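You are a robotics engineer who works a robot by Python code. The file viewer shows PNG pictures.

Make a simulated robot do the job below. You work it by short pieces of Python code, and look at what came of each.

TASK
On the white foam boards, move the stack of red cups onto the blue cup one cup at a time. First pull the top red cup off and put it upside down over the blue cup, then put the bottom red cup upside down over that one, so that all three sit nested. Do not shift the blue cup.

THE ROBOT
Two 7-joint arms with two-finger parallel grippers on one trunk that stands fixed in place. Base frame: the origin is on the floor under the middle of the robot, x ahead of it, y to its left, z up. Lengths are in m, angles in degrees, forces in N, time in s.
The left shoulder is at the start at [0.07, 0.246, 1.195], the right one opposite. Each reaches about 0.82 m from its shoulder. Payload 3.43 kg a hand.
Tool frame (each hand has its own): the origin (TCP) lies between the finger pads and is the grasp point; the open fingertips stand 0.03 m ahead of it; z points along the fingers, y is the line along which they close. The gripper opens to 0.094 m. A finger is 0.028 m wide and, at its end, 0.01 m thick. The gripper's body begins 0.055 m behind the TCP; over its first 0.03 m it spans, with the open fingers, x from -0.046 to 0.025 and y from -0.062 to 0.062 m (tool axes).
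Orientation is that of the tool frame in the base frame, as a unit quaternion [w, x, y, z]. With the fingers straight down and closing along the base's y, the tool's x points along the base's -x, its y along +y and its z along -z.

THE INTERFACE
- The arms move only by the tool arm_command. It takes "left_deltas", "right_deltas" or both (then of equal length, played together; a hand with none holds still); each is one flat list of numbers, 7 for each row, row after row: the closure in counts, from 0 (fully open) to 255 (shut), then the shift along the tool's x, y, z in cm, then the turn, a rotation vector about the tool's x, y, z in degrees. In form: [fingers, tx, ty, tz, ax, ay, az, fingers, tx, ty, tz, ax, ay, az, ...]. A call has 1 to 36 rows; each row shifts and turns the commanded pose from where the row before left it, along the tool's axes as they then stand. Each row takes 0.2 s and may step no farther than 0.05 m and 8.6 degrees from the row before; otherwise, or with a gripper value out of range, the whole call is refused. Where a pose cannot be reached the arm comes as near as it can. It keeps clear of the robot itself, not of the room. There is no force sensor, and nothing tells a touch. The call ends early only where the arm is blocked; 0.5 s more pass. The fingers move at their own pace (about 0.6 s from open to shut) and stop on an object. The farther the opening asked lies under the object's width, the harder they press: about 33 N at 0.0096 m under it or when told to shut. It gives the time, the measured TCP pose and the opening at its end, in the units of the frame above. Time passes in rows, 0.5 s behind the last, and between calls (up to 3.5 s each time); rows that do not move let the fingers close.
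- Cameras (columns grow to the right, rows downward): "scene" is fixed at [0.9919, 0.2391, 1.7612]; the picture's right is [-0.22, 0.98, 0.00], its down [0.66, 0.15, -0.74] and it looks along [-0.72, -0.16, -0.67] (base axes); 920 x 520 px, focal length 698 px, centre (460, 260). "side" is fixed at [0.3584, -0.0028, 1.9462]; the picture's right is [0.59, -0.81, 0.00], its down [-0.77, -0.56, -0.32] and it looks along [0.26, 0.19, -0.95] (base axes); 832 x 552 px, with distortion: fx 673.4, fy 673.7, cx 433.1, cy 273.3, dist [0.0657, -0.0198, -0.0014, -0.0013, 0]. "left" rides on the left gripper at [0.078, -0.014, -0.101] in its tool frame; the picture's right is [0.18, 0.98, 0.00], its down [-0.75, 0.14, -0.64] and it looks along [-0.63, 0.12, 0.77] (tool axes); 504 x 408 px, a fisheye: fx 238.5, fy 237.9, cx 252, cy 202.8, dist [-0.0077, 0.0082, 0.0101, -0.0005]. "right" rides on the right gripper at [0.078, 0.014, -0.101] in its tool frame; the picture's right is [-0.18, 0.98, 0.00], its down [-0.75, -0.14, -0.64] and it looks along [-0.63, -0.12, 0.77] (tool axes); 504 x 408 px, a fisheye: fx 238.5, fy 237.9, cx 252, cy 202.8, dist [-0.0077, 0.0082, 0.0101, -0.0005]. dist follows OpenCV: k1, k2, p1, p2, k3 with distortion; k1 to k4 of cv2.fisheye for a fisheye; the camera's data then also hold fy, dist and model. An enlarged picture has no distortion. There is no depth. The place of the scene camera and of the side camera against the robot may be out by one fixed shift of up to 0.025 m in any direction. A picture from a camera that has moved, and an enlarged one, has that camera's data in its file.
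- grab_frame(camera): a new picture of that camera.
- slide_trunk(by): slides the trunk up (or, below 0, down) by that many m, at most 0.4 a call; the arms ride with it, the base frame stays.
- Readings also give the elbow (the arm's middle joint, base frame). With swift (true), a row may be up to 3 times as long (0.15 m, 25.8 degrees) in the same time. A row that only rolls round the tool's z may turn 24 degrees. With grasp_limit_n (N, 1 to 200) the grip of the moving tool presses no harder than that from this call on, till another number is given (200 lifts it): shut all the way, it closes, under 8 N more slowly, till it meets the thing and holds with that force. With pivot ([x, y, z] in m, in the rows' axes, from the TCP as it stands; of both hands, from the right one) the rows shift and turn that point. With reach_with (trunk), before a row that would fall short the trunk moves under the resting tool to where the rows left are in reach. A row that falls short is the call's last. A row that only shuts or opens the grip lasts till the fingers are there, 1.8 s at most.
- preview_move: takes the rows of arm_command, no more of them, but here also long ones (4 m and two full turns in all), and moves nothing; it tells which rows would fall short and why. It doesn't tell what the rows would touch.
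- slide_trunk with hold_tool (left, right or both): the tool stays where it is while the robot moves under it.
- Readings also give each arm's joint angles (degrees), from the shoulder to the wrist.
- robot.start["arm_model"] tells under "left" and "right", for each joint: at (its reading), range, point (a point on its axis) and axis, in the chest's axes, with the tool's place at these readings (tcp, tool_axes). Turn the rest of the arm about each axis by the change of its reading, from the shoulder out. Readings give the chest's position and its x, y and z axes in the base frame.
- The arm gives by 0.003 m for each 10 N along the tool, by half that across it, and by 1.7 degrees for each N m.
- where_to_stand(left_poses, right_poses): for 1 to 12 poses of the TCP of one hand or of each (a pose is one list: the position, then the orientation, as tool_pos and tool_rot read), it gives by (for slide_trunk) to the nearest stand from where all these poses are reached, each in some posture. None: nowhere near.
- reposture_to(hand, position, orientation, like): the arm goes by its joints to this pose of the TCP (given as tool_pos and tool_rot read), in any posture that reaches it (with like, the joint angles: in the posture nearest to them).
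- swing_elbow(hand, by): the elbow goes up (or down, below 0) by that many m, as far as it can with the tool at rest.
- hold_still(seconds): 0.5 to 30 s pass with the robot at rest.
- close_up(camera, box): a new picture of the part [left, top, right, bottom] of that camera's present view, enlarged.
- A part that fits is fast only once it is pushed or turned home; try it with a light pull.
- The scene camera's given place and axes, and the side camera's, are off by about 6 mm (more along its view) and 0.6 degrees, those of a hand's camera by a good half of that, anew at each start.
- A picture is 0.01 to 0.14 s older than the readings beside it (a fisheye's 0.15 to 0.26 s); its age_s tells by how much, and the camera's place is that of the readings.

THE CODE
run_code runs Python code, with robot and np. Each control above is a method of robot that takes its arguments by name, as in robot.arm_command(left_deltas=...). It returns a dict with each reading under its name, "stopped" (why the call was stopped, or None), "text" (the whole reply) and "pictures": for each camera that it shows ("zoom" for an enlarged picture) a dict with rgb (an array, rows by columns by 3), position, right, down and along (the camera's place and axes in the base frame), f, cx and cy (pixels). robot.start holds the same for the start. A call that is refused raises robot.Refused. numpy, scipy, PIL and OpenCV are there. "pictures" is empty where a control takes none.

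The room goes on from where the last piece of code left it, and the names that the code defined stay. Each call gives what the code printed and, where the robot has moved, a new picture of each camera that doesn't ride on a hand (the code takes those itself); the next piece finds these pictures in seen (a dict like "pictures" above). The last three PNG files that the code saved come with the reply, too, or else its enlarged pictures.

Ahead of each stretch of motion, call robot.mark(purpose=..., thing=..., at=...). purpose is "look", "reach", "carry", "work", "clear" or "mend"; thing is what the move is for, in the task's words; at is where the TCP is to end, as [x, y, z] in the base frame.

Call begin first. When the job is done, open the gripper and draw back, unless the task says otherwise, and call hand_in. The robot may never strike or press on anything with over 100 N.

Request:
begin()

```text
The code runs in /workdir/runs/start0.
t: 0.0
left_tool_pos: [0.4489, 0.3012, 1.4381]
left_tool_rot: [0.0, 0.001, 1.0, 0.0]
left_opening: 0.094
left_joint angles: [165.2, 21.7, 28.7, 56.4, 80.3, 159.8, 120.3]
left_elbow: [0.1658, 0.3399, 1.4559]
right_tool_pos: [0.5182, -0.0625, 1.3745]
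right_tool_rot: [0.0, -0.001, 1.0, -0.001]
right_opening: 0.0941
right_joint angles: [147.0, -5.5, 36.7, 38.7, 39.9, -142.8, 84.5]
right_elbow: [0.2463, -0.2005, 1.424]
trunk travel left (down, up): [-0.775, 0.065]
chest position: [-0.0001, 0.0004, 1.1944]
chest axes: [[1.0, 0.0, -0.0001], [0.0, 1.0, -0.0001], [0.0001, 0.0001, 1.0]]
at 0 s; pictures: scene, side
```

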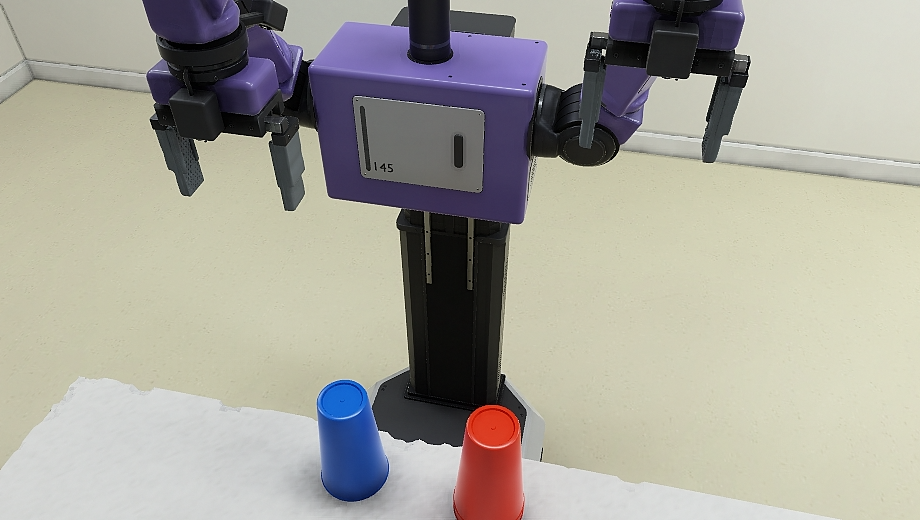

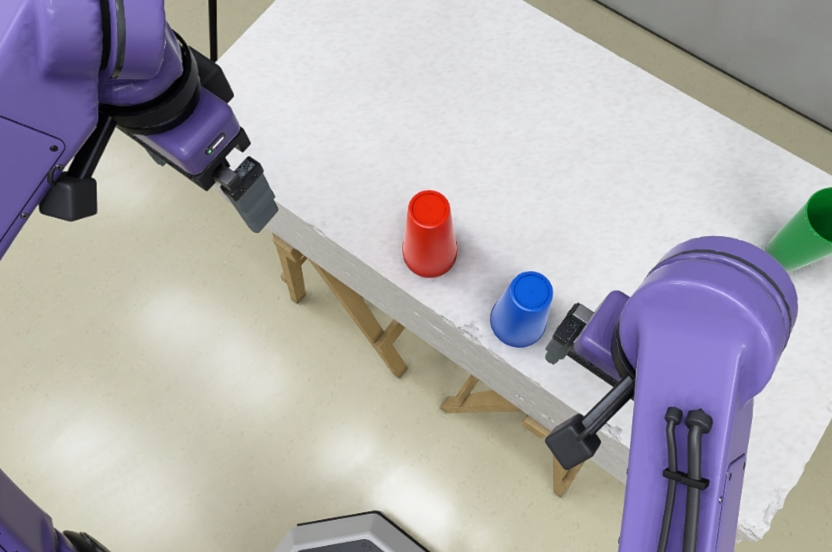

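```python
from PIL import Image
print(robot.start.keys())
print(robot.start['arm_model'])
for k,v in robot.start['pictures'].items(): print(k,{a:b for a,b in v.items() if a!='rgb'})
z1=robot.close_up(camera='scene',box=[290,360,550,520])
z2=robot.close_up(camera='side',box=[380,170,580,360])
for z in (z1,z2):
    for k,v in z['pictures'].items(): print(k,v['rgb'].shape,{a:b for a,b in v.items() if a!='rgb'})
```

```text
dict_keys(['stopped', 'text', 't', 'left_tool_pos', 'left_tool_rot', 'left_opening', 'left_joint angles', 'left_elbow', 'right_tool_pos', 'right_tool_rot', 'right_opening', 'right_joint angles', 'right_elbow', 'trunk travel left (down, up)', 'chest position', 'chest axes', 'pictures', 'arm_model'])
{'left': {'at': [165.23, 21.73, 28.65, 56.4, 80.27, 159.84, 120.28], 'range': [[-66.0, 170.0], [-23.0, 147.0], [-147.0, 147.0], [2.0, 144.0], [-164.0, 164.0], [-164.0, 164.0], [-172.0, 172.0]], 'point': [[0.0698, 0.177, 0.0001], [0.0698, 0.2462, 0.0001], [0.0904, 0.2783, 0.0781], [0.1649, 0.3401, 0.2587], [0.2498, 0.3388, 0.3303], [0.4489, 0.301, 0.4335], [0.4489, 0.301, 0.3785]], 'axis': [[0.0, -1.0, -0.0001], [-0.967, 0.0, 0.2548], [-0.2367, -0.3702, -0.8983], [0.3809, 0.8152, -0.4363], [-0.8755, 0.1661, -0.4538], [-0.7475, 0.4374, 0.5], [0.0, 0.0004, 1.0]], 'slides': [False, False, False, False, False, False, False], 'tcp': [0.4489, 0.301, 0.2435], 'tool_axes': [[-1.0, 0.0007, 0.0], [0.0007, 1.0, -0.0004], [0.0, -0.0004, -1.0]]}, 'right': {'at': [146.97, -5.46, 36.66, 38.74, 39.9, -142.84, 84.51], 'range': [[-66.0, 170.0], [-23.0, 147.0], [-147.0, 147.0], [2.0, 144.0], [-164.0, 164.0], [-164.0, 164.0], [-172.0, 172.0]], 'point': [[0.0698, -0.1772, 0.0001], [0.0698, -0.2464, 0.0001], [0.117, -0.2381, 0.0726], [0.2459, -0.2012, 0.2274], [0.3294, -0.1655, 0.2913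], [0.517, -0.064, 0.3704], [0.517, -0.064, 0.3154]], 'axis': [[0.0, -1.0, -0.0001], [0.8385, 0.0001, -0.5449], [0.5425, 0.0951, 0.8347], [-0.5422, 0.7985, 0.2614], [0.8246, 0.4461, 0.3477], [0.8621, -0.0828, -0.4999], [0.0004, 0.0001, -1.0]], 'slides': [False, False, False, False, False, False, False], 'tcp': [0.5171, -0.064, 0.1804], 'tool_axes': [[-1.0, 0.0, -0.0003], [0.0, 1.0, 0.0001], [0.0004, 0.0001, -1.0]]}}
scene {'position': array([0.9919, 0.2391, 1.7612]), 'right': array([-0.2162,  0.9763,  0.    ]), 'down': array([ 0.6561,  0.1453, -0.7406]), 'along': array([-0.723 , -0.1601, -0.672 ]), 'f': 698.2, 'cx': 460.0, 'cy': 260.0, 'age_s': 0.107}
right {'position': array([ 0.4394, -0.0496,  1.4752]), 'right': array([ 1.829e-01,  9.831e-01, -9.000e-04]), 'down': array([ 0.7543, -0.1398,  0.6415]), 'along': array([ 0.6305, -0.1179, -0.7671]), 'f': 238.5, 'cx': 252.0, 'cy': 202.8, 'fy': 237.9, 'dist': array([-0.0077,  0.0082,  0.0101, -0.0005]), 'model': 'fisheye', 'age_s': 0.179}
left {'position': array([0.3714, 0.2879, 1.5401]), 'right': array([-0.1837,  0.983 , -0.0017]), 'down': array([0.7539, 0.142 , 0.6415]), 'along': array([ 0.6308,  0.1165, -0.7671]), 'f': 238.5, 'cx': 252.0, 'cy': 202.8, 'fy': 237.9, 'dist': array([-0.0077,  0.0082,  0.0101, -0.0005]), 'model': 'fisheye', 'age_s': 0.197}
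side {'position': array([ 0.3584, -0.0028,  1.9462]), 'right': array([ 0.5889, -0.8082,  0.    ]), 'down': array([-0.7662, -0.5582, -0.3183]), 'along': array([ 0.2573,  0.1874, -0.948 ]), 'f': 673.4, 'cx': 433.1, 'cy': 273.3, 'fy': 673.7, 'dist': array([ 0.0657, -0.0198, -0.0014, -0.0013,  0.    ]), 'model': 'radial', 'age_s': 0.102}
zoom (520, 920, 3) {'position': array([0.9919, 0.2391, 1.7612]), 'right': array([-0.2162,  0.9763,  0.    ]), 'down': array([ 0.6561,  0.1453, -0.7406]), 'along': array([-0.723 , -0.1601, -0.672 ]), 'f': 2269.0, 'cx': 590.0, 'cy': -325.0, 'age_s': 0.107}
zoom (550, 832, 3) {'position': array([ 0.3584, -0.0028,  1.9462]), 'right': array([ 0.5889, -0.8082,  0.    ]), 'down': array([-0.7662, -0.5582, -0.3183]), 'along': array([ 0.2573,  0.1874, -0.948 ]), 'f': 1954.6, 'cx': 280.2, 'cy': 298.9, 'age_s': 0.102}
at 0 s; pictures: 002_zoom.png, 003_zoom.png
```

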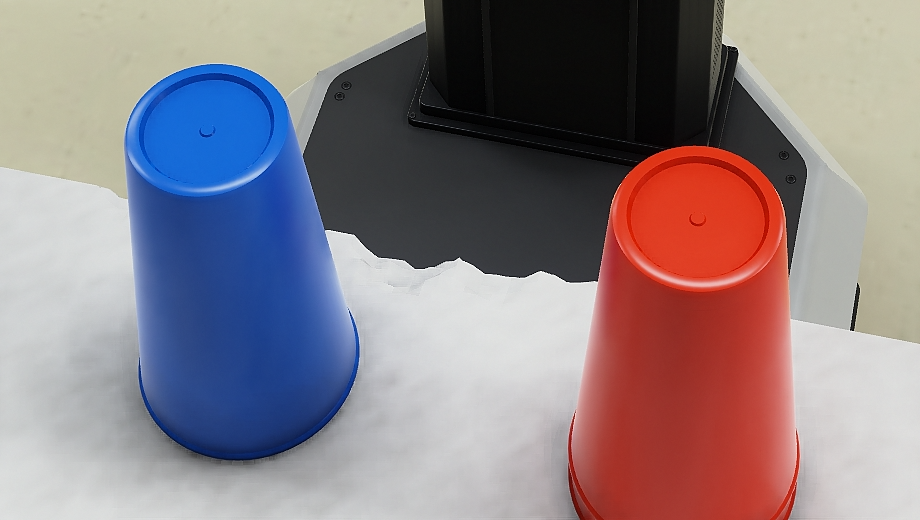

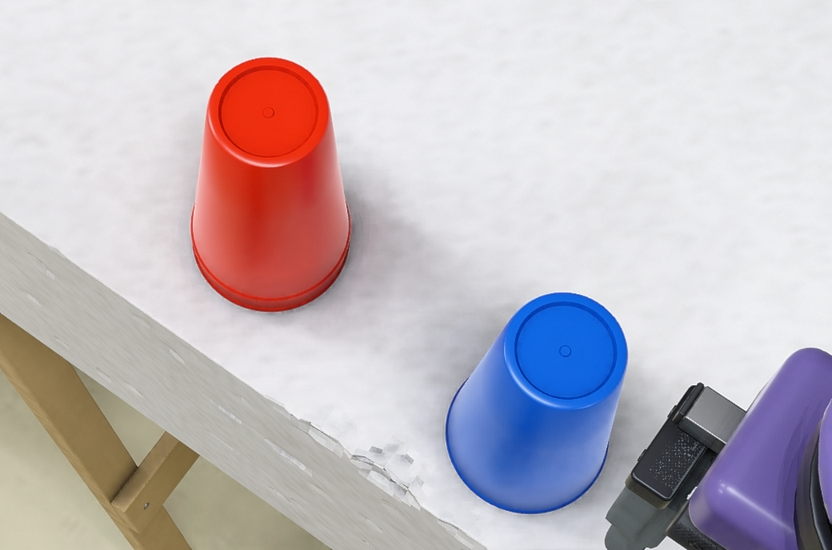

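```python
import cv2
from scipy.spatial.transform import Rotation as Rot
from scipy.optimize import least_squares
def axes(c): 
    M=np.array([c['right'],c['down'],c['along']]).astype(float)
    U,_,V=np.linalg.svd(M); return U@V
def ray(c,u,v):
    fy=c.get('fy',c['f'])
    K=np.array([[c['f'],0,c['cx']],[0,fy,c['cy']],[0,0,1.]])
    p=np.array([[[u,v]]],float)
    if c.get('model')=='fisheye': q=cv2.fisheye.undistortPoints(p,K,np.array(c['dist']))[0,0]
    elif c.get('model')=='radial': q=cv2.undistortPoints(p,K,np.array(c['dist']))[0,0]
    else: q=np.array([(u-c['cx'])/c['f'],(v-c['cy'])/fy])
    d=axes(c).T@np.array([q[0],q[1],1]); return np.array(c['position']),d/np.linalg.norm(d)
def proj(c,P):
    P=np.atleast_2d(P).astype(float)
    Q=(P-np.array(c['position']))@axes(c).T
    fy=c.get('fy',c['f'])
    K=np.array([[c['f'],0,c['cx']],[0,fy,c['cy']],[0,0,1.]])
    if c.get('model')=='fisheye': return cv2.fisheye.projectPoints(Q[None],np.zeros(3),np.zeros(3),K,np.array(c['dist']))[0][0]
    if c.get('model')=='radial': return cv2.projectPoints(Q,np.zeros(3),np.zeros(3),K,np.array(c['dist']))[0][:,0]
    return np.c_[c['f']*Q[:,0]/Q[:,2]+c['cx'],fy*Q[:,1]/Q[:,2]+c['cy']]
def tri(rays):
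    A=np.zeros((3,3));b=np.zeros(3)
    for o,d in rays:
        M=np.eye(3)-np.outer(d,d);A+=M;b+=M@o
    p=np.linalg.solve(A,b)
    return p,[np.linalg.norm(np.cross(p-o,d)) for o,d in rays]
Z1=z1['pictures']['zoom'];Z2=z2['pictures']['zoom']
print('blue',tri([ray(Z1,207,131),ray(Z2,565,351)]))
print('red',tri([ray(Z1,697.5,219.5),ray(Z2,268.5,112.5)]))
L0=robot.grab_frame(camera='left')['pictures']['left'];R0=robot.grab_frame(camera='right')['pictures']['right']
Image.fromarray(np.hstack([L0['rgb'],R0['rgb']])).resize((2016,816),Image.LANCZOS).save('hands.png')
```

```text
blue (array([0.61126893, 0.03828318, 1.19885412]), [np.float64(0.0018730863744190695), np.float64(0.0018730863744190669)])
red (array([0.61992908, 0.19060699, 1.2139045 ]), [np.float64(0.0025809733451899867), np.float64(0.0025809733451900084)])
at 0 s; pictures: none, as the robot has not moved
```

View /workdir/runs/start0/hands.png

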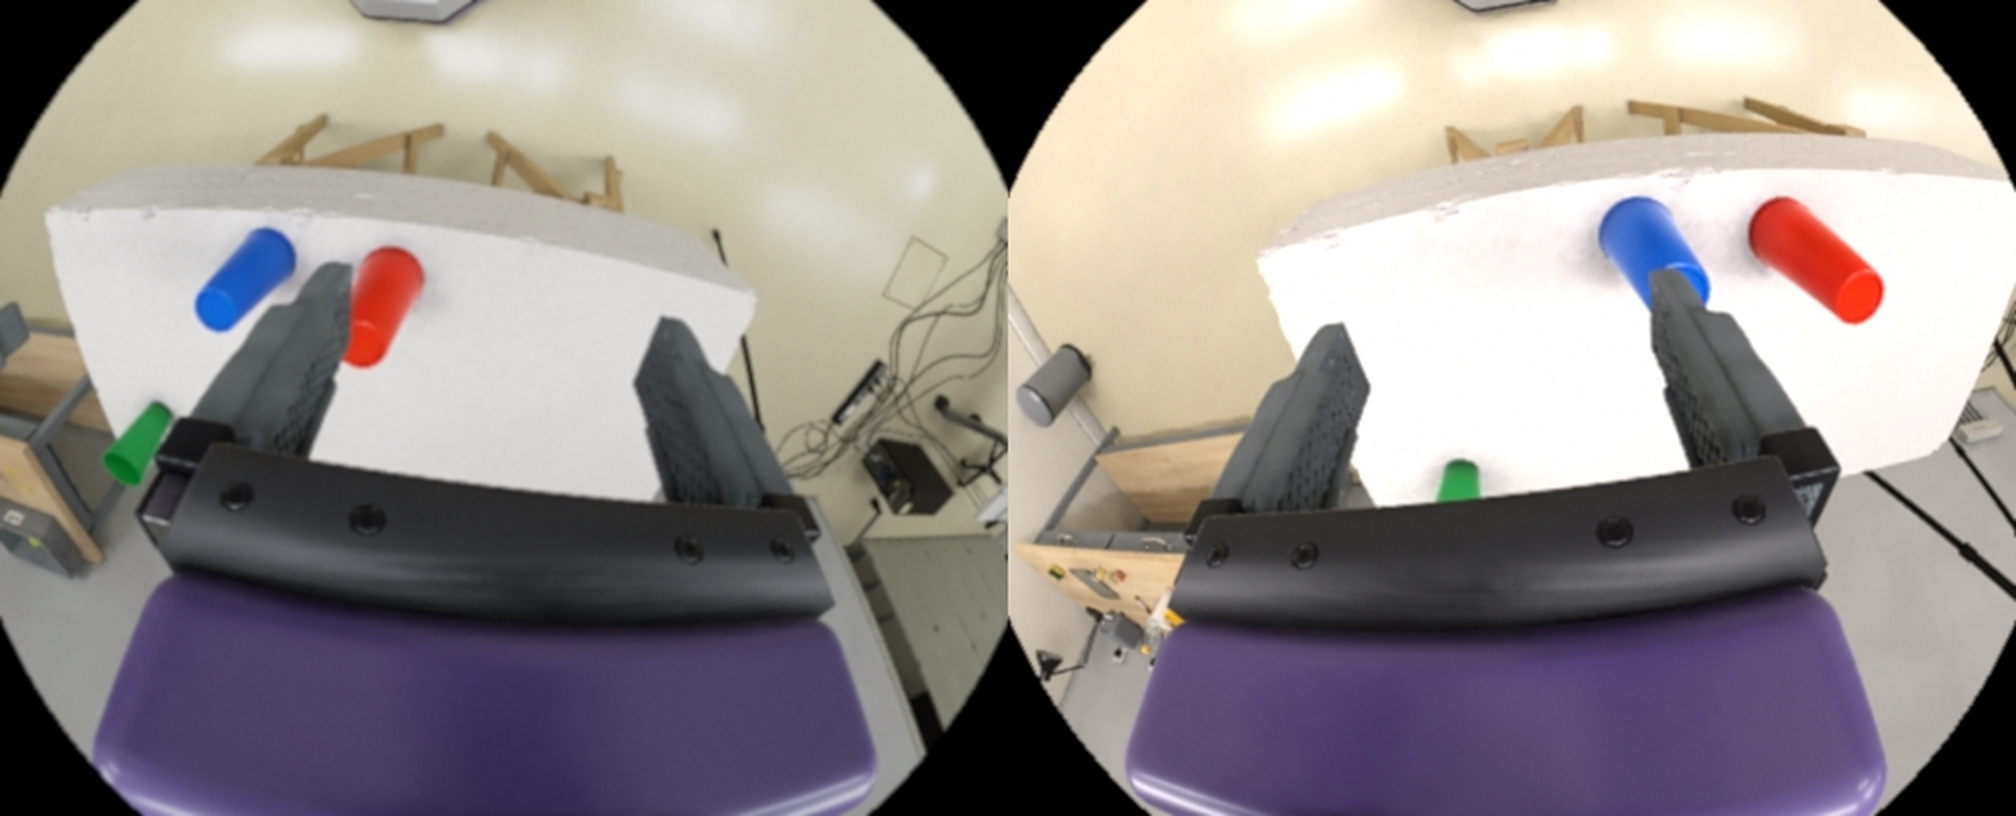

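```python
ZL=robot.close_up(camera='left',box=[85,100,225,195])['pictures']['zoom']
ZR=robot.close_up(camera='right',box=[285,85,445,175])['pictures']['zoom']
for v in (ZL,ZR): print(v['rgb'].shape,{a:b for a,b in v.items() if a!='rgb'})
```

```text
(504, 504, 3) {'position': array([0.3714, 0.2879, 1.5401]), 'right': array([-0.1837,  0.983 , -0.0017]), 'down': array([0.7539, 0.142 , 0.6415]), 'along': array([ 0.6308,  0.1165, -0.7671]), 'f': 629.2, 'cx': 575.3, 'cy': 439.7, 'age_s': 0.197}
(504, 504, 3) {'position': array([ 0.4394, -0.0496,  1.4752]), 'right': array([ 1.829e-01,  9.831e-01, -9.000e-04]), 'down': array([ 0.7543, -0.1398,  0.6415]), 'along': array([ 0.6305, -0.1179, -0.7671]), 'f': 487.4, 'cx': -68.4, 'cy': 455.6, 'age_s': 0.179}
at 0 s; pictures: 006_zoom.png, 007_zoom.png
```

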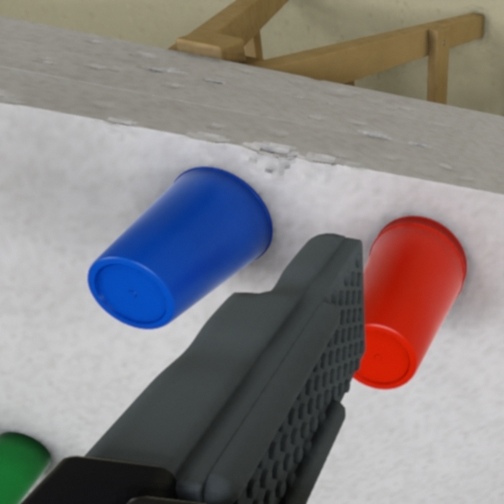

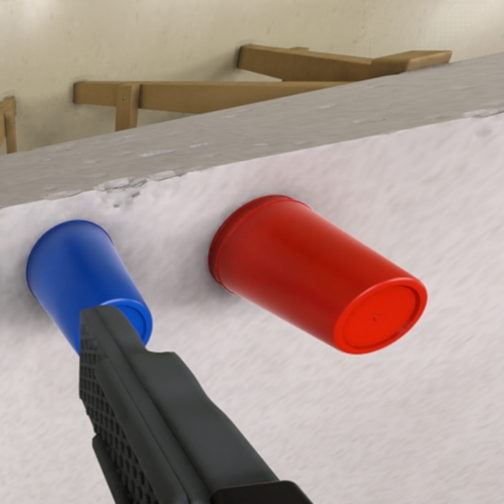

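```python
print('red hands',tri([ray(ZL,378,356),ray(ZR,377.5,317)]))
from scipy.spatial import ConvexHull
def mask(c,col):
    im=c['rgb'].astype(float)
    r,g,b=im[...,0],im[...,1],im[...,2]
    if col=='red': m=(r-np.maximum(g,b)>45)&(g<0.55*r+10)&(b>0.45*g-5)&(abs(g-b)<30)
    else: m=(b-r>50)&(g>r+8)
    m=m.astype(np.uint8)
    m=cv2.morphologyEx(m,cv2.MORPH_CLOSE,np.ones((5,5),np.uint8))
    n,lab,st,_=cv2.connectedComponentsWithStats(m)
    i=1+np.argmax(st[1:,4]); m=(lab==i).astype(np.uint8)
    cs,_=cv2.findContours(m,cv2.RETR_EXTERNAL,cv2.CHAIN_APPROX_NONE)
    cn=max(cs,key=len)[:,0].astype(float)
    return m,cn
def good(c,col,excl=None):
    m,cn=mask(c,col)
    H,W=m.shape
    k=(cn[:,0]>2)&(cn[:,0]<W-3)&(cn[:,1]>2)&(cn[:,1]<H-3)
    # drop points beside dark grey (fingers) 
    if excl is not None: k&=~excl(cn)
    return cn[k][::4]
th=np.linspace(0,2*np.pi,90,endpoint=False)
def circ(x,y,z,r): return np.c_[x+r*np.cos(th),y+r*np.sin(th),np.full(len(th),z)]
def sd(c,P,pts,shift=0):
    uv=proj(c,P-shift)
    h=ConvexHull(uv)
    return (pts@h.equations[:,:2].T+h.equations[:,2]).max(1)
def cup(x,y,z0,h,rt,rb,gap=0):
    P=[circ(x,y,z0,rb),circ(x,y,z0+gap,rb),circ(x,y,z0+gap+h,rt)]
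    return np.vstack(P)
data={'Z1':(Z1,good(Z1,'blue'),good(Z1,'red')),'Z2':(Z2,good(Z2,'blue'),good(Z2,'red')),
 'ZL':(ZL,good(ZL,'blue'),good(ZL,'red',lambda p:(p[:,0]<372)&(p[:,1]>245))),
 'ZR':(ZR,good(ZR,'blue',lambda p:(p[:,1]>300)&(p[:,0]>76)&(p[:,0]<146)),good(ZR,'red'))}
def res(p,names,shifts):
    bx,by,rx,ry,z0,h,rt,rb,gap=p[:9]
    out=[]
    for n in names:
        c,pb,pr=data[n]
        s=shifts(p,n)
        out+= [sd(c,cup(bx,by,z0,h,rt,rb),pb,s)+0.5,sd(c,cup(rx,ry,z0,h,rt,rb,gap),pr,s)+0.5]
    return np.concatenate(out)
p0=[.611,.038,.62,.19,1.08,.12,.028,.04,.015]
for names in (['Z1','Z2'],['ZL','ZR']):
    r=least_squares(res,p0,args=(names,lambda p,n:0),loss='soft_l1',x_scale=.001)
    print(names,r.x.round(4),np.sqrt(np.mean(r.fun**2)))
sh=lambda p,n:{'Z1':p[9:12],'Z2':p[12:15],'ZL':p[15:18],'ZR':p[18:21]}[n]
def res2(p):
    return np.r_[res(p,list(data),sh)*0.3,(p[9:12]+p[12:15])/2/0.015,(p[9:12]-p[12:15])/0.01,p[15:21]/0.003]
r=least_squares(res2,p0+[0]*12,loss='soft_l1',x_scale=.001)
print(r.x.round(4),np.sqrt(np.mean(r.fun**2))/0.3)
fit=r.x
ims=[]
for n in data:
    c,pb,pr=data[n]; im=c['rgb'].copy()
    bx,by,rx,ry,z0,h,rt,rb,gap=fit[:9]
    for P in (cup(bx,by,z0,h,rt,rb),cup(rx,ry,z0,h,rt,rb,gap)):
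        for u,v in proj(c,P-sh(fit,n)): cv2.circle(im,(int(round(u)),int(round(v))),1,(0,255,0),-1)
    for u,v in np.vstack([pb,pr]): cv2.circle(im,(int(u),int(v)),1,(255,255,0),-1)
    pad=np.zeros((552,920,3),np.uint8); pad[:im.shape[0],:im.shape[1]]=im; ims.append(pad)
Image.fromarray(np.vstack([np.hstack(ims[:2]),np.hstack(ims[2:])])).save('fit.png')
```

```text
red hands (array([0.61655342, 0.20027269, 1.18576414]), [np.float64(0.0004431011301876463), np.float64(0.0004431011301877199)])
['Z1', 'Z2'] [0.6117 0.0367 0.6177 0.1881 1.0697 0.1305 0.0246 0.0363 0.0109] 6.022357990184187
['ZL', 'ZR'] [0.6066 0.0426 0.6163 0.1997 1.0352 0.1382 0.0251 0.0373 0.0142] 0.7757003723990933
[ 6.0550e-01  4.3300e-02  6.1460e-01  1.9920e-01  1.0395e+00  1.3610e-01
  2.5100e-02  3.7300e-02  1.4200e-02  5.4000e-03  1.3000e-02 -8.3000e-03
 -8.5000e-03  2.9000e-03 -1.3000e-02  8.0000e-04 -1.3000e-03 -5.0000e-04
 -7.0000e-04  9.0000e-04  9.0000e-04] 2.9998716204969824
at 0 s; pictures: fit.png
```

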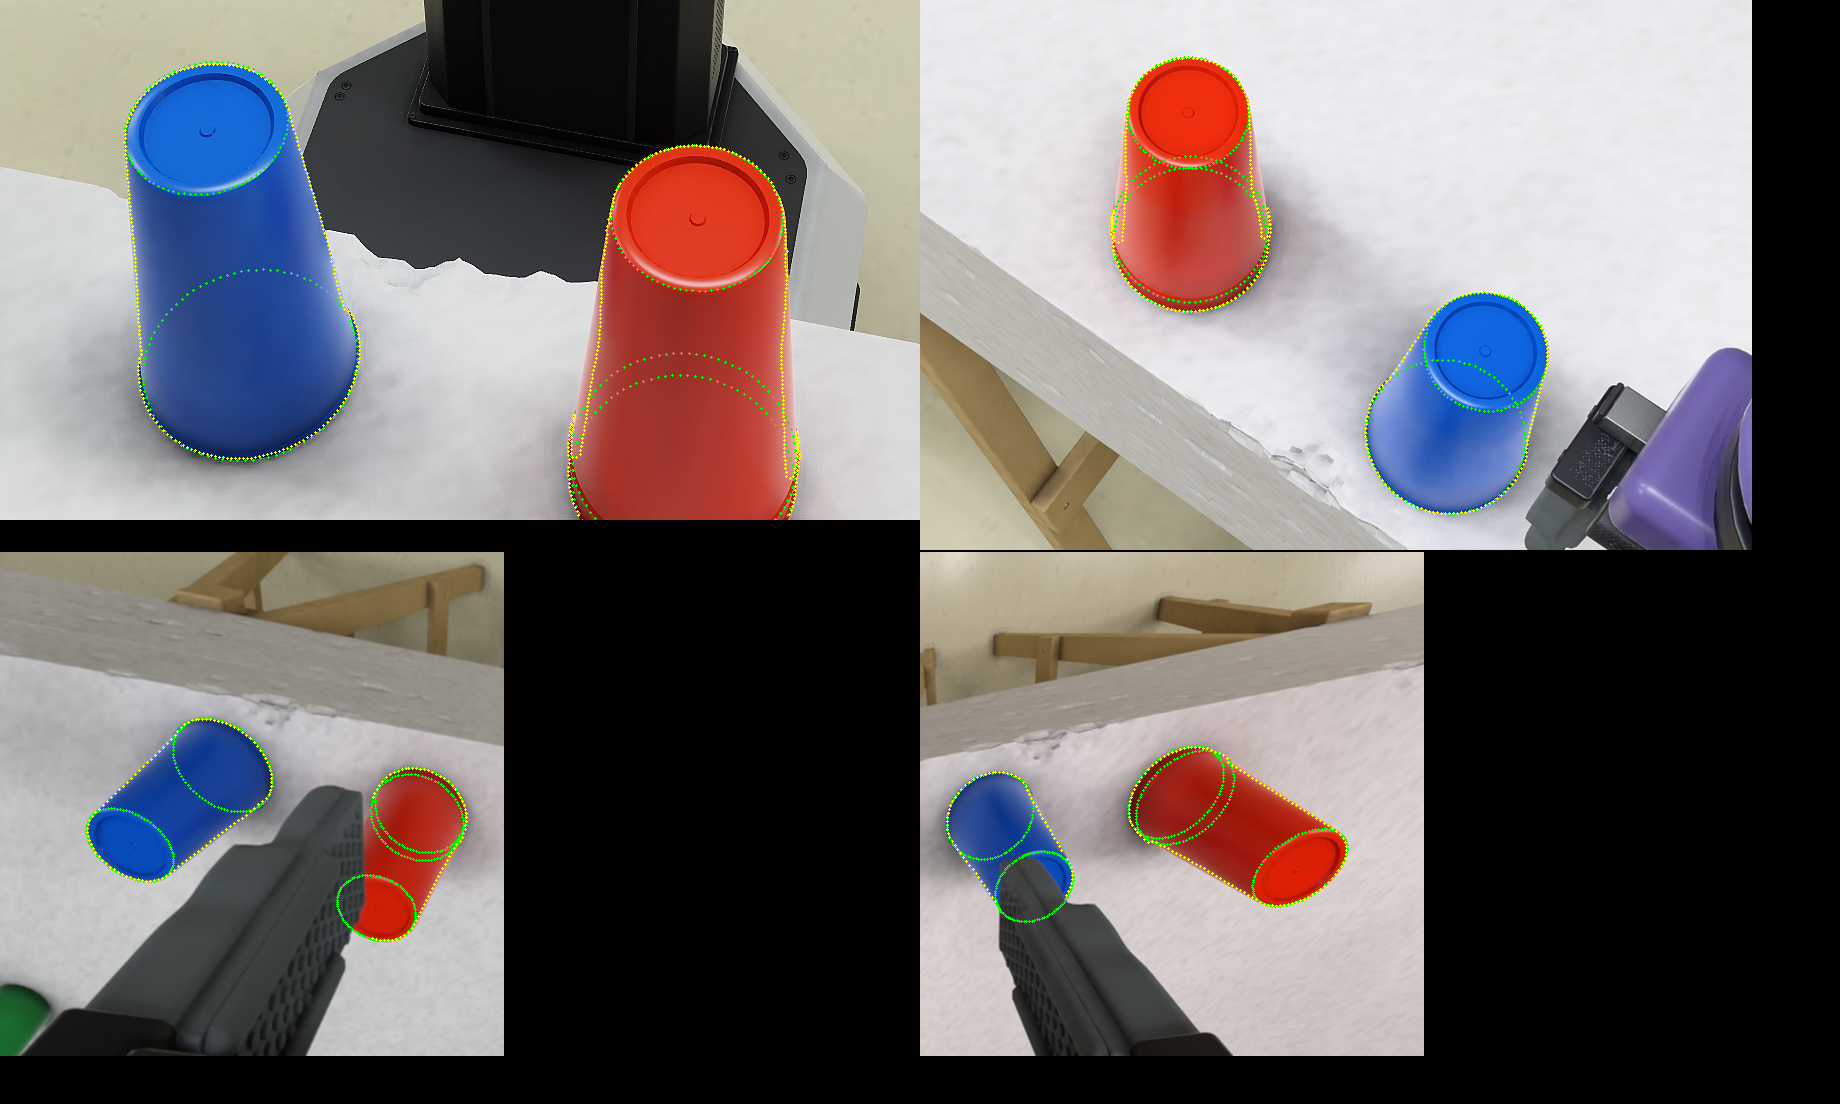

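```python
from scipy.spatial.transform import Slerp
def q2R(q): return Rot.from_quat([q[1],q[2],q[3],q[0]])
def R2q(R): 
    q=R.as_quat(); return [float(q[3]),float(q[0]),float(q[1]),float(q[2])]
def orient(yaw,pitch):
    y,p=np.radians([yaw,pitch])
    z=np.array([np.cos(p)*np.cos(y),np.cos(p)*np.sin(y),-np.sin(p)]); Y=np.array([-np.sin(y),np.cos(y),0])
    return Rot.from_matrix(np.c_[np.cross(Y,z),Y,z])
def rows_from(p0,R0,poses,grip):
    rows=[]
    g=grip if hasattr(grip,'__len__') else [grip]*len(poses)
    for (p,R),gg in zip(poses,g):
        d=R0.inv().apply(np.array(p)-p0)*100; a=np.degrees((R0.inv()*R).as_rotvec())
        rows+=[float(gg)]+[float(x) for x in d]+[float(x) for x in a]; p0,R0=np.array(p),R
    return rows
st=robot.start
pR=np.array(st['right_tool_pos']);RR=q2R(st['right_tool_rot'])
red=np.array([.6155,.1995]);blue=np.array([.606,.043]);z0=1.038;H=.137;gap=.0142
for yaw,pitch in [(30,35),(30,30),(25,30),(30,40)]:
    Rg=orient(yaw,pitch); g1=np.r_[red,z0+gap+H-.02]
    poses=[(g1-.08*Rg.apply([0,0,1]),Rg),(g1,Rg),(g1+[0,0,.145],Rg),(np.r_[blue,g1[2]+.145],Rg),(np.r_[blue,g1[2]],Rg),(g1+[0,0,-gap],Rg),(g1+[0,0,.16],Rg)]
    pv=robot.preview_move(right_deltas=rows_from(pR,RR,poses,0))
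    print(yaw,pitch,pv['text'])
```

```text
30 35 every row is in reach
30 30 every row is in reach
25 30 every row is in reach
30 40 right hand would fall short: row 7 (row 7: the arm would meet the robot's body; short by 0.011 m and 0.0 degrees; the last pose is in reach with the trunk moved by 0.05 m; with reach_with the robot looks for a place from which the rows are in reach)
at 0 s; pictures: scene, side
```

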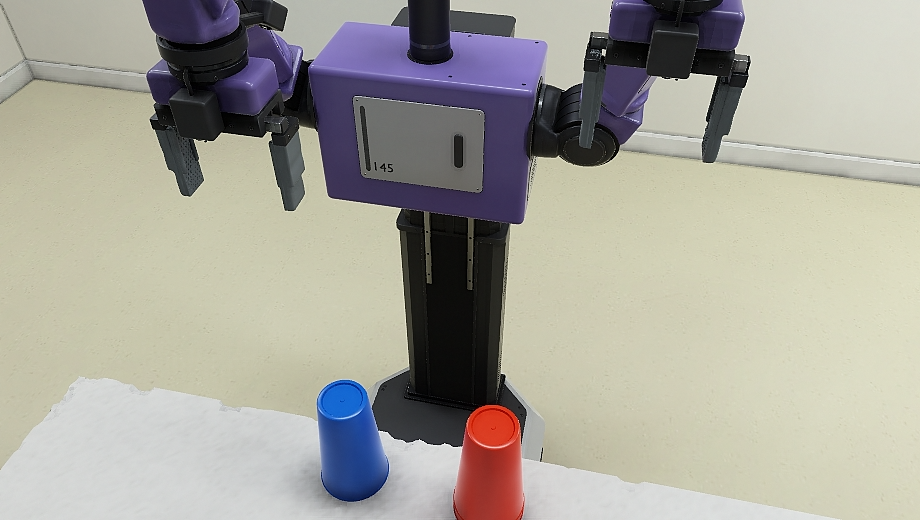

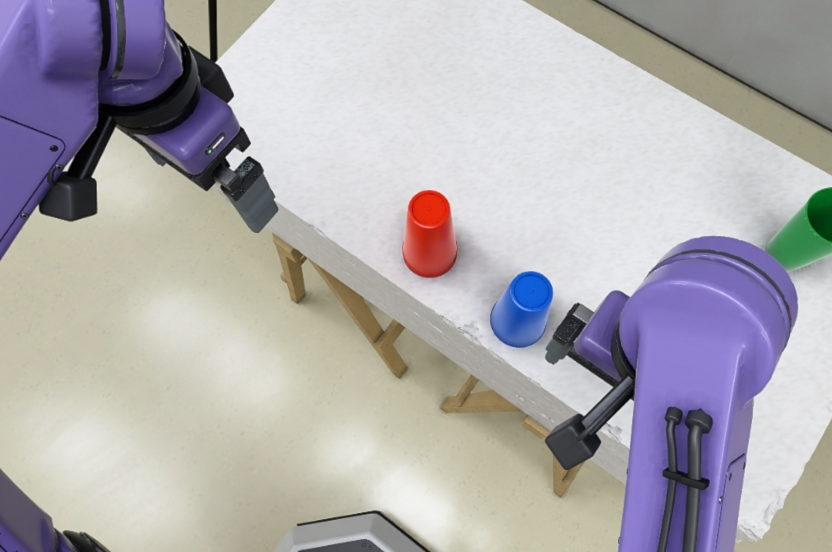

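```python
from math import comb
def bez(P,n=400):
    P=np.array(P,float);k=len(P)-1;t=np.linspace(0,1,n)[:,None]
    return sum(comb(k,i)*t**i*(1-t)**(k-i)*P[i] for i in range(k+1))
def ease(n): 
    t=np.arange(1,n+1)/n; return t*t*(3-2*t)
def along(C,s):
    L=np.r_[0,np.cumsum(np.linalg.norm(np.diff(C,axis=0),axis=1))]
    return np.array([np.interp(np.asarray(s)*L[-1],L,C[:,i]) for i in range(3)]).T
cmd={'p':pR.copy(),'R':RR}
def go(poses,grip,**kw):
    rows=rows_from(cmd['p'],cmd['R'],poses,grip)
    r=robot.arm_command(right_deltas=rows,**kw)
    cmd['p'],cmd['R']=np.array(poses[-1][0]),poses[-1][1]
    print('stopped',r['stopped'],'t',r['t'],'pos',r['right_tool_pos'],'err mm',((np.array(r['right_tool_pos'])-cmd['p'])*1000).round(1),
      'rot err',np.degrees((cmd['R'].inv()*q2R(r['right_tool_rot'])).as_rotvec()).round(2),'open',r['right_opening'],'joints',r['right_joint angles'],'elbow',r['right_elbow'])
    return r
Rg=orient(30,30); zt=Rg.apply([0,0,1])
g1=np.r_[red,z0+gap+H-.02]
pre=g1-.07*zt
C=bez([pR,pR+[0,.08,-.02],pre-.05*zt+[0,0,.01],pre])
n=13;s=ease(n);sl=Slerp([0,1],Rot.concatenate([RR,Rg]))
poses=[(p,sl(si)) for p,si in zip(along(C,s),s)]
print(robot.preview_move(right_deltas=rows_from(pR,RR,poses,0))['text'])
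robot.mark(purpose='reach',thing='top red cup',at=[float(x) for x in g1])
r=go(poses,0)
A=robot.grab_frame(camera='right')['pictures']['right']
Image.fromarray(A['rgb']).resize((1008,816),Image.LANCZOS).save('handA.png')
```

```text
every row is in reach
stopped None t 3.6 pos [0.5619, 0.1688, 1.2052] err mm [-1.1 -0.4  1. ] rot err [ 0.1   0.07 -0.15] open 0.0941 joints [148.9, -12.2, 47.6, 87.2, -84.8, -25.6, 92.6] elbow [0.2326, -0.1651, 1.424]
at 4 s; pictures: scene, side, handA.png
```

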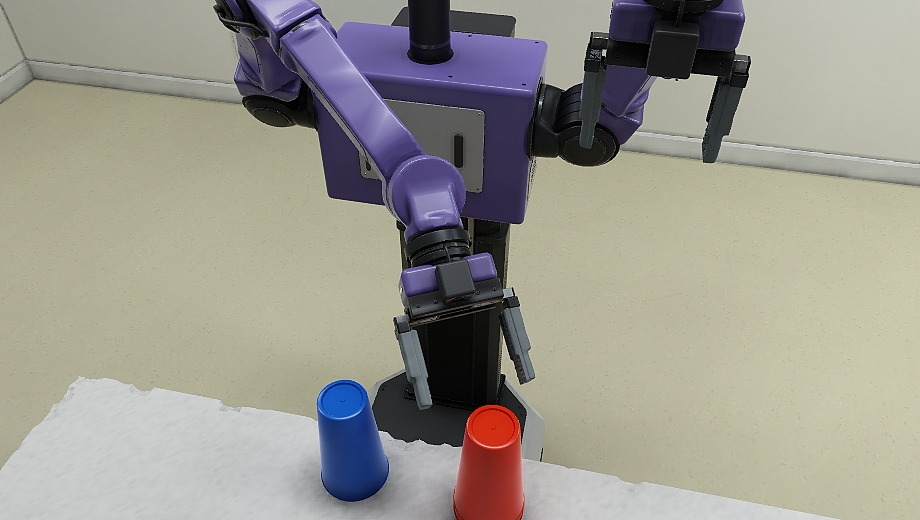

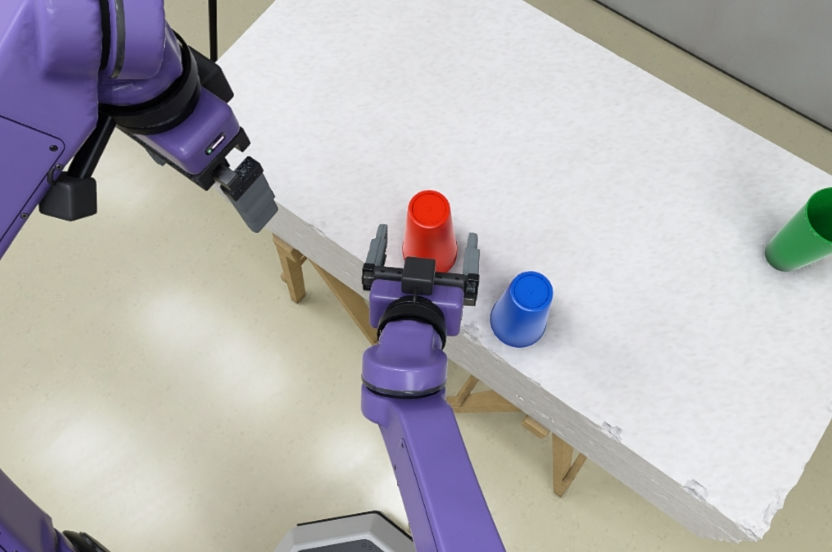

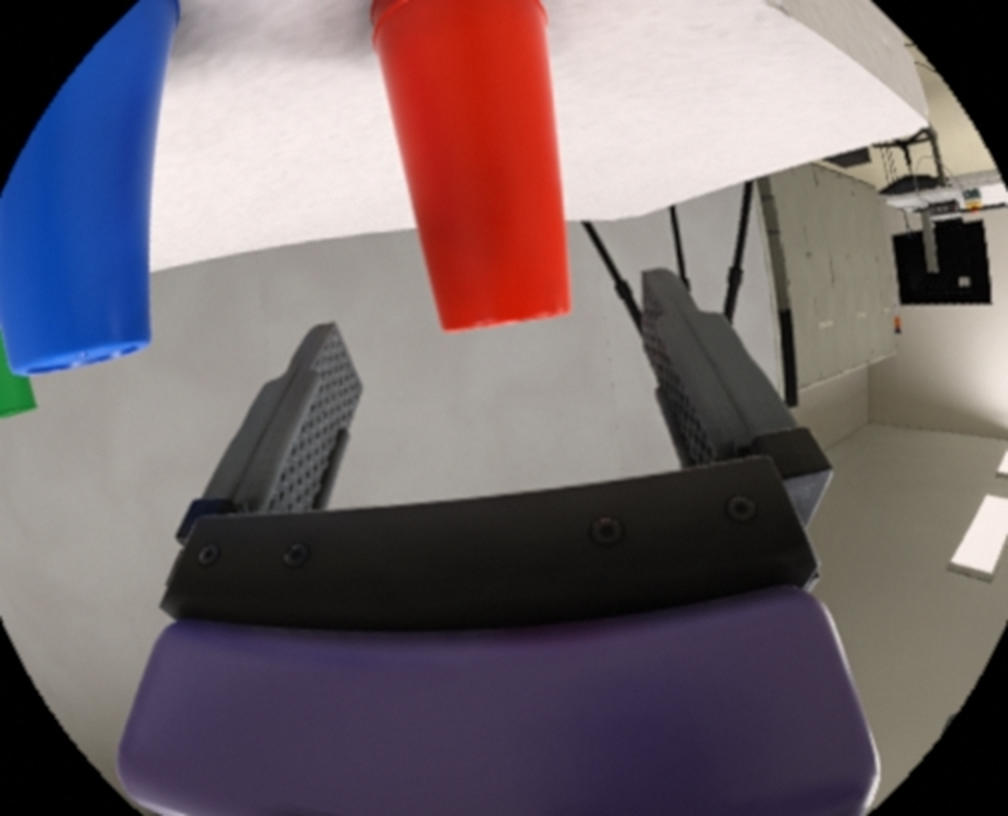

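```python
rA=r
A1=robot.close_up(camera='right',box=[165,0,325,180])['pictures']['zoom']
A2=robot.close_up(camera='scene',box=[370,290,570,520])['pictures']['zoom']
A3=robot.close_up(camera='side',box=[350,180,500,310])['pictures']['zoom']
pA=np.array(r['right_tool_pos']);RA=q2R(r['right_tool_rot'])
def fingers(p,R,op):
    P=[]
    for s in(-1,1):
        for x in(-.014,.014):
            for y in (op/2,op/2+.01):
                P.append([x,s*y,.03])
    return p+R.apply(P)
ims=[]
for c,s_ in ((A1,0),(A2,fit[9:12]),(A3,fit[12:15])):
    im=c['rgb'].copy()
    bx,by,rx,ry,z0_,h,rt,rb,gap_=fit[:9]
    for u,v in proj(c,cup(rx,ry,z0_,h,rt,rb,gap_)-s_): cv2.circle(im,(int(round(u)),int(round(v))),1,(0,255,0),-1)
    for u,v in proj(c,fingers(pA,RA,.094)-s_): cv2.circle(im,(int(round(u)),int(round(v))),2,(255,255,0),-1)
    ims.append(im)
for i,im in enumerate(ims): Image.fromarray(im).resize((im.shape[1]*2,im.shape[0]*2),Image.LANCZOS).save(f'o{i}.png')
```

```text
at 4 s; pictures: o0.png, o1.png, o2.png
```

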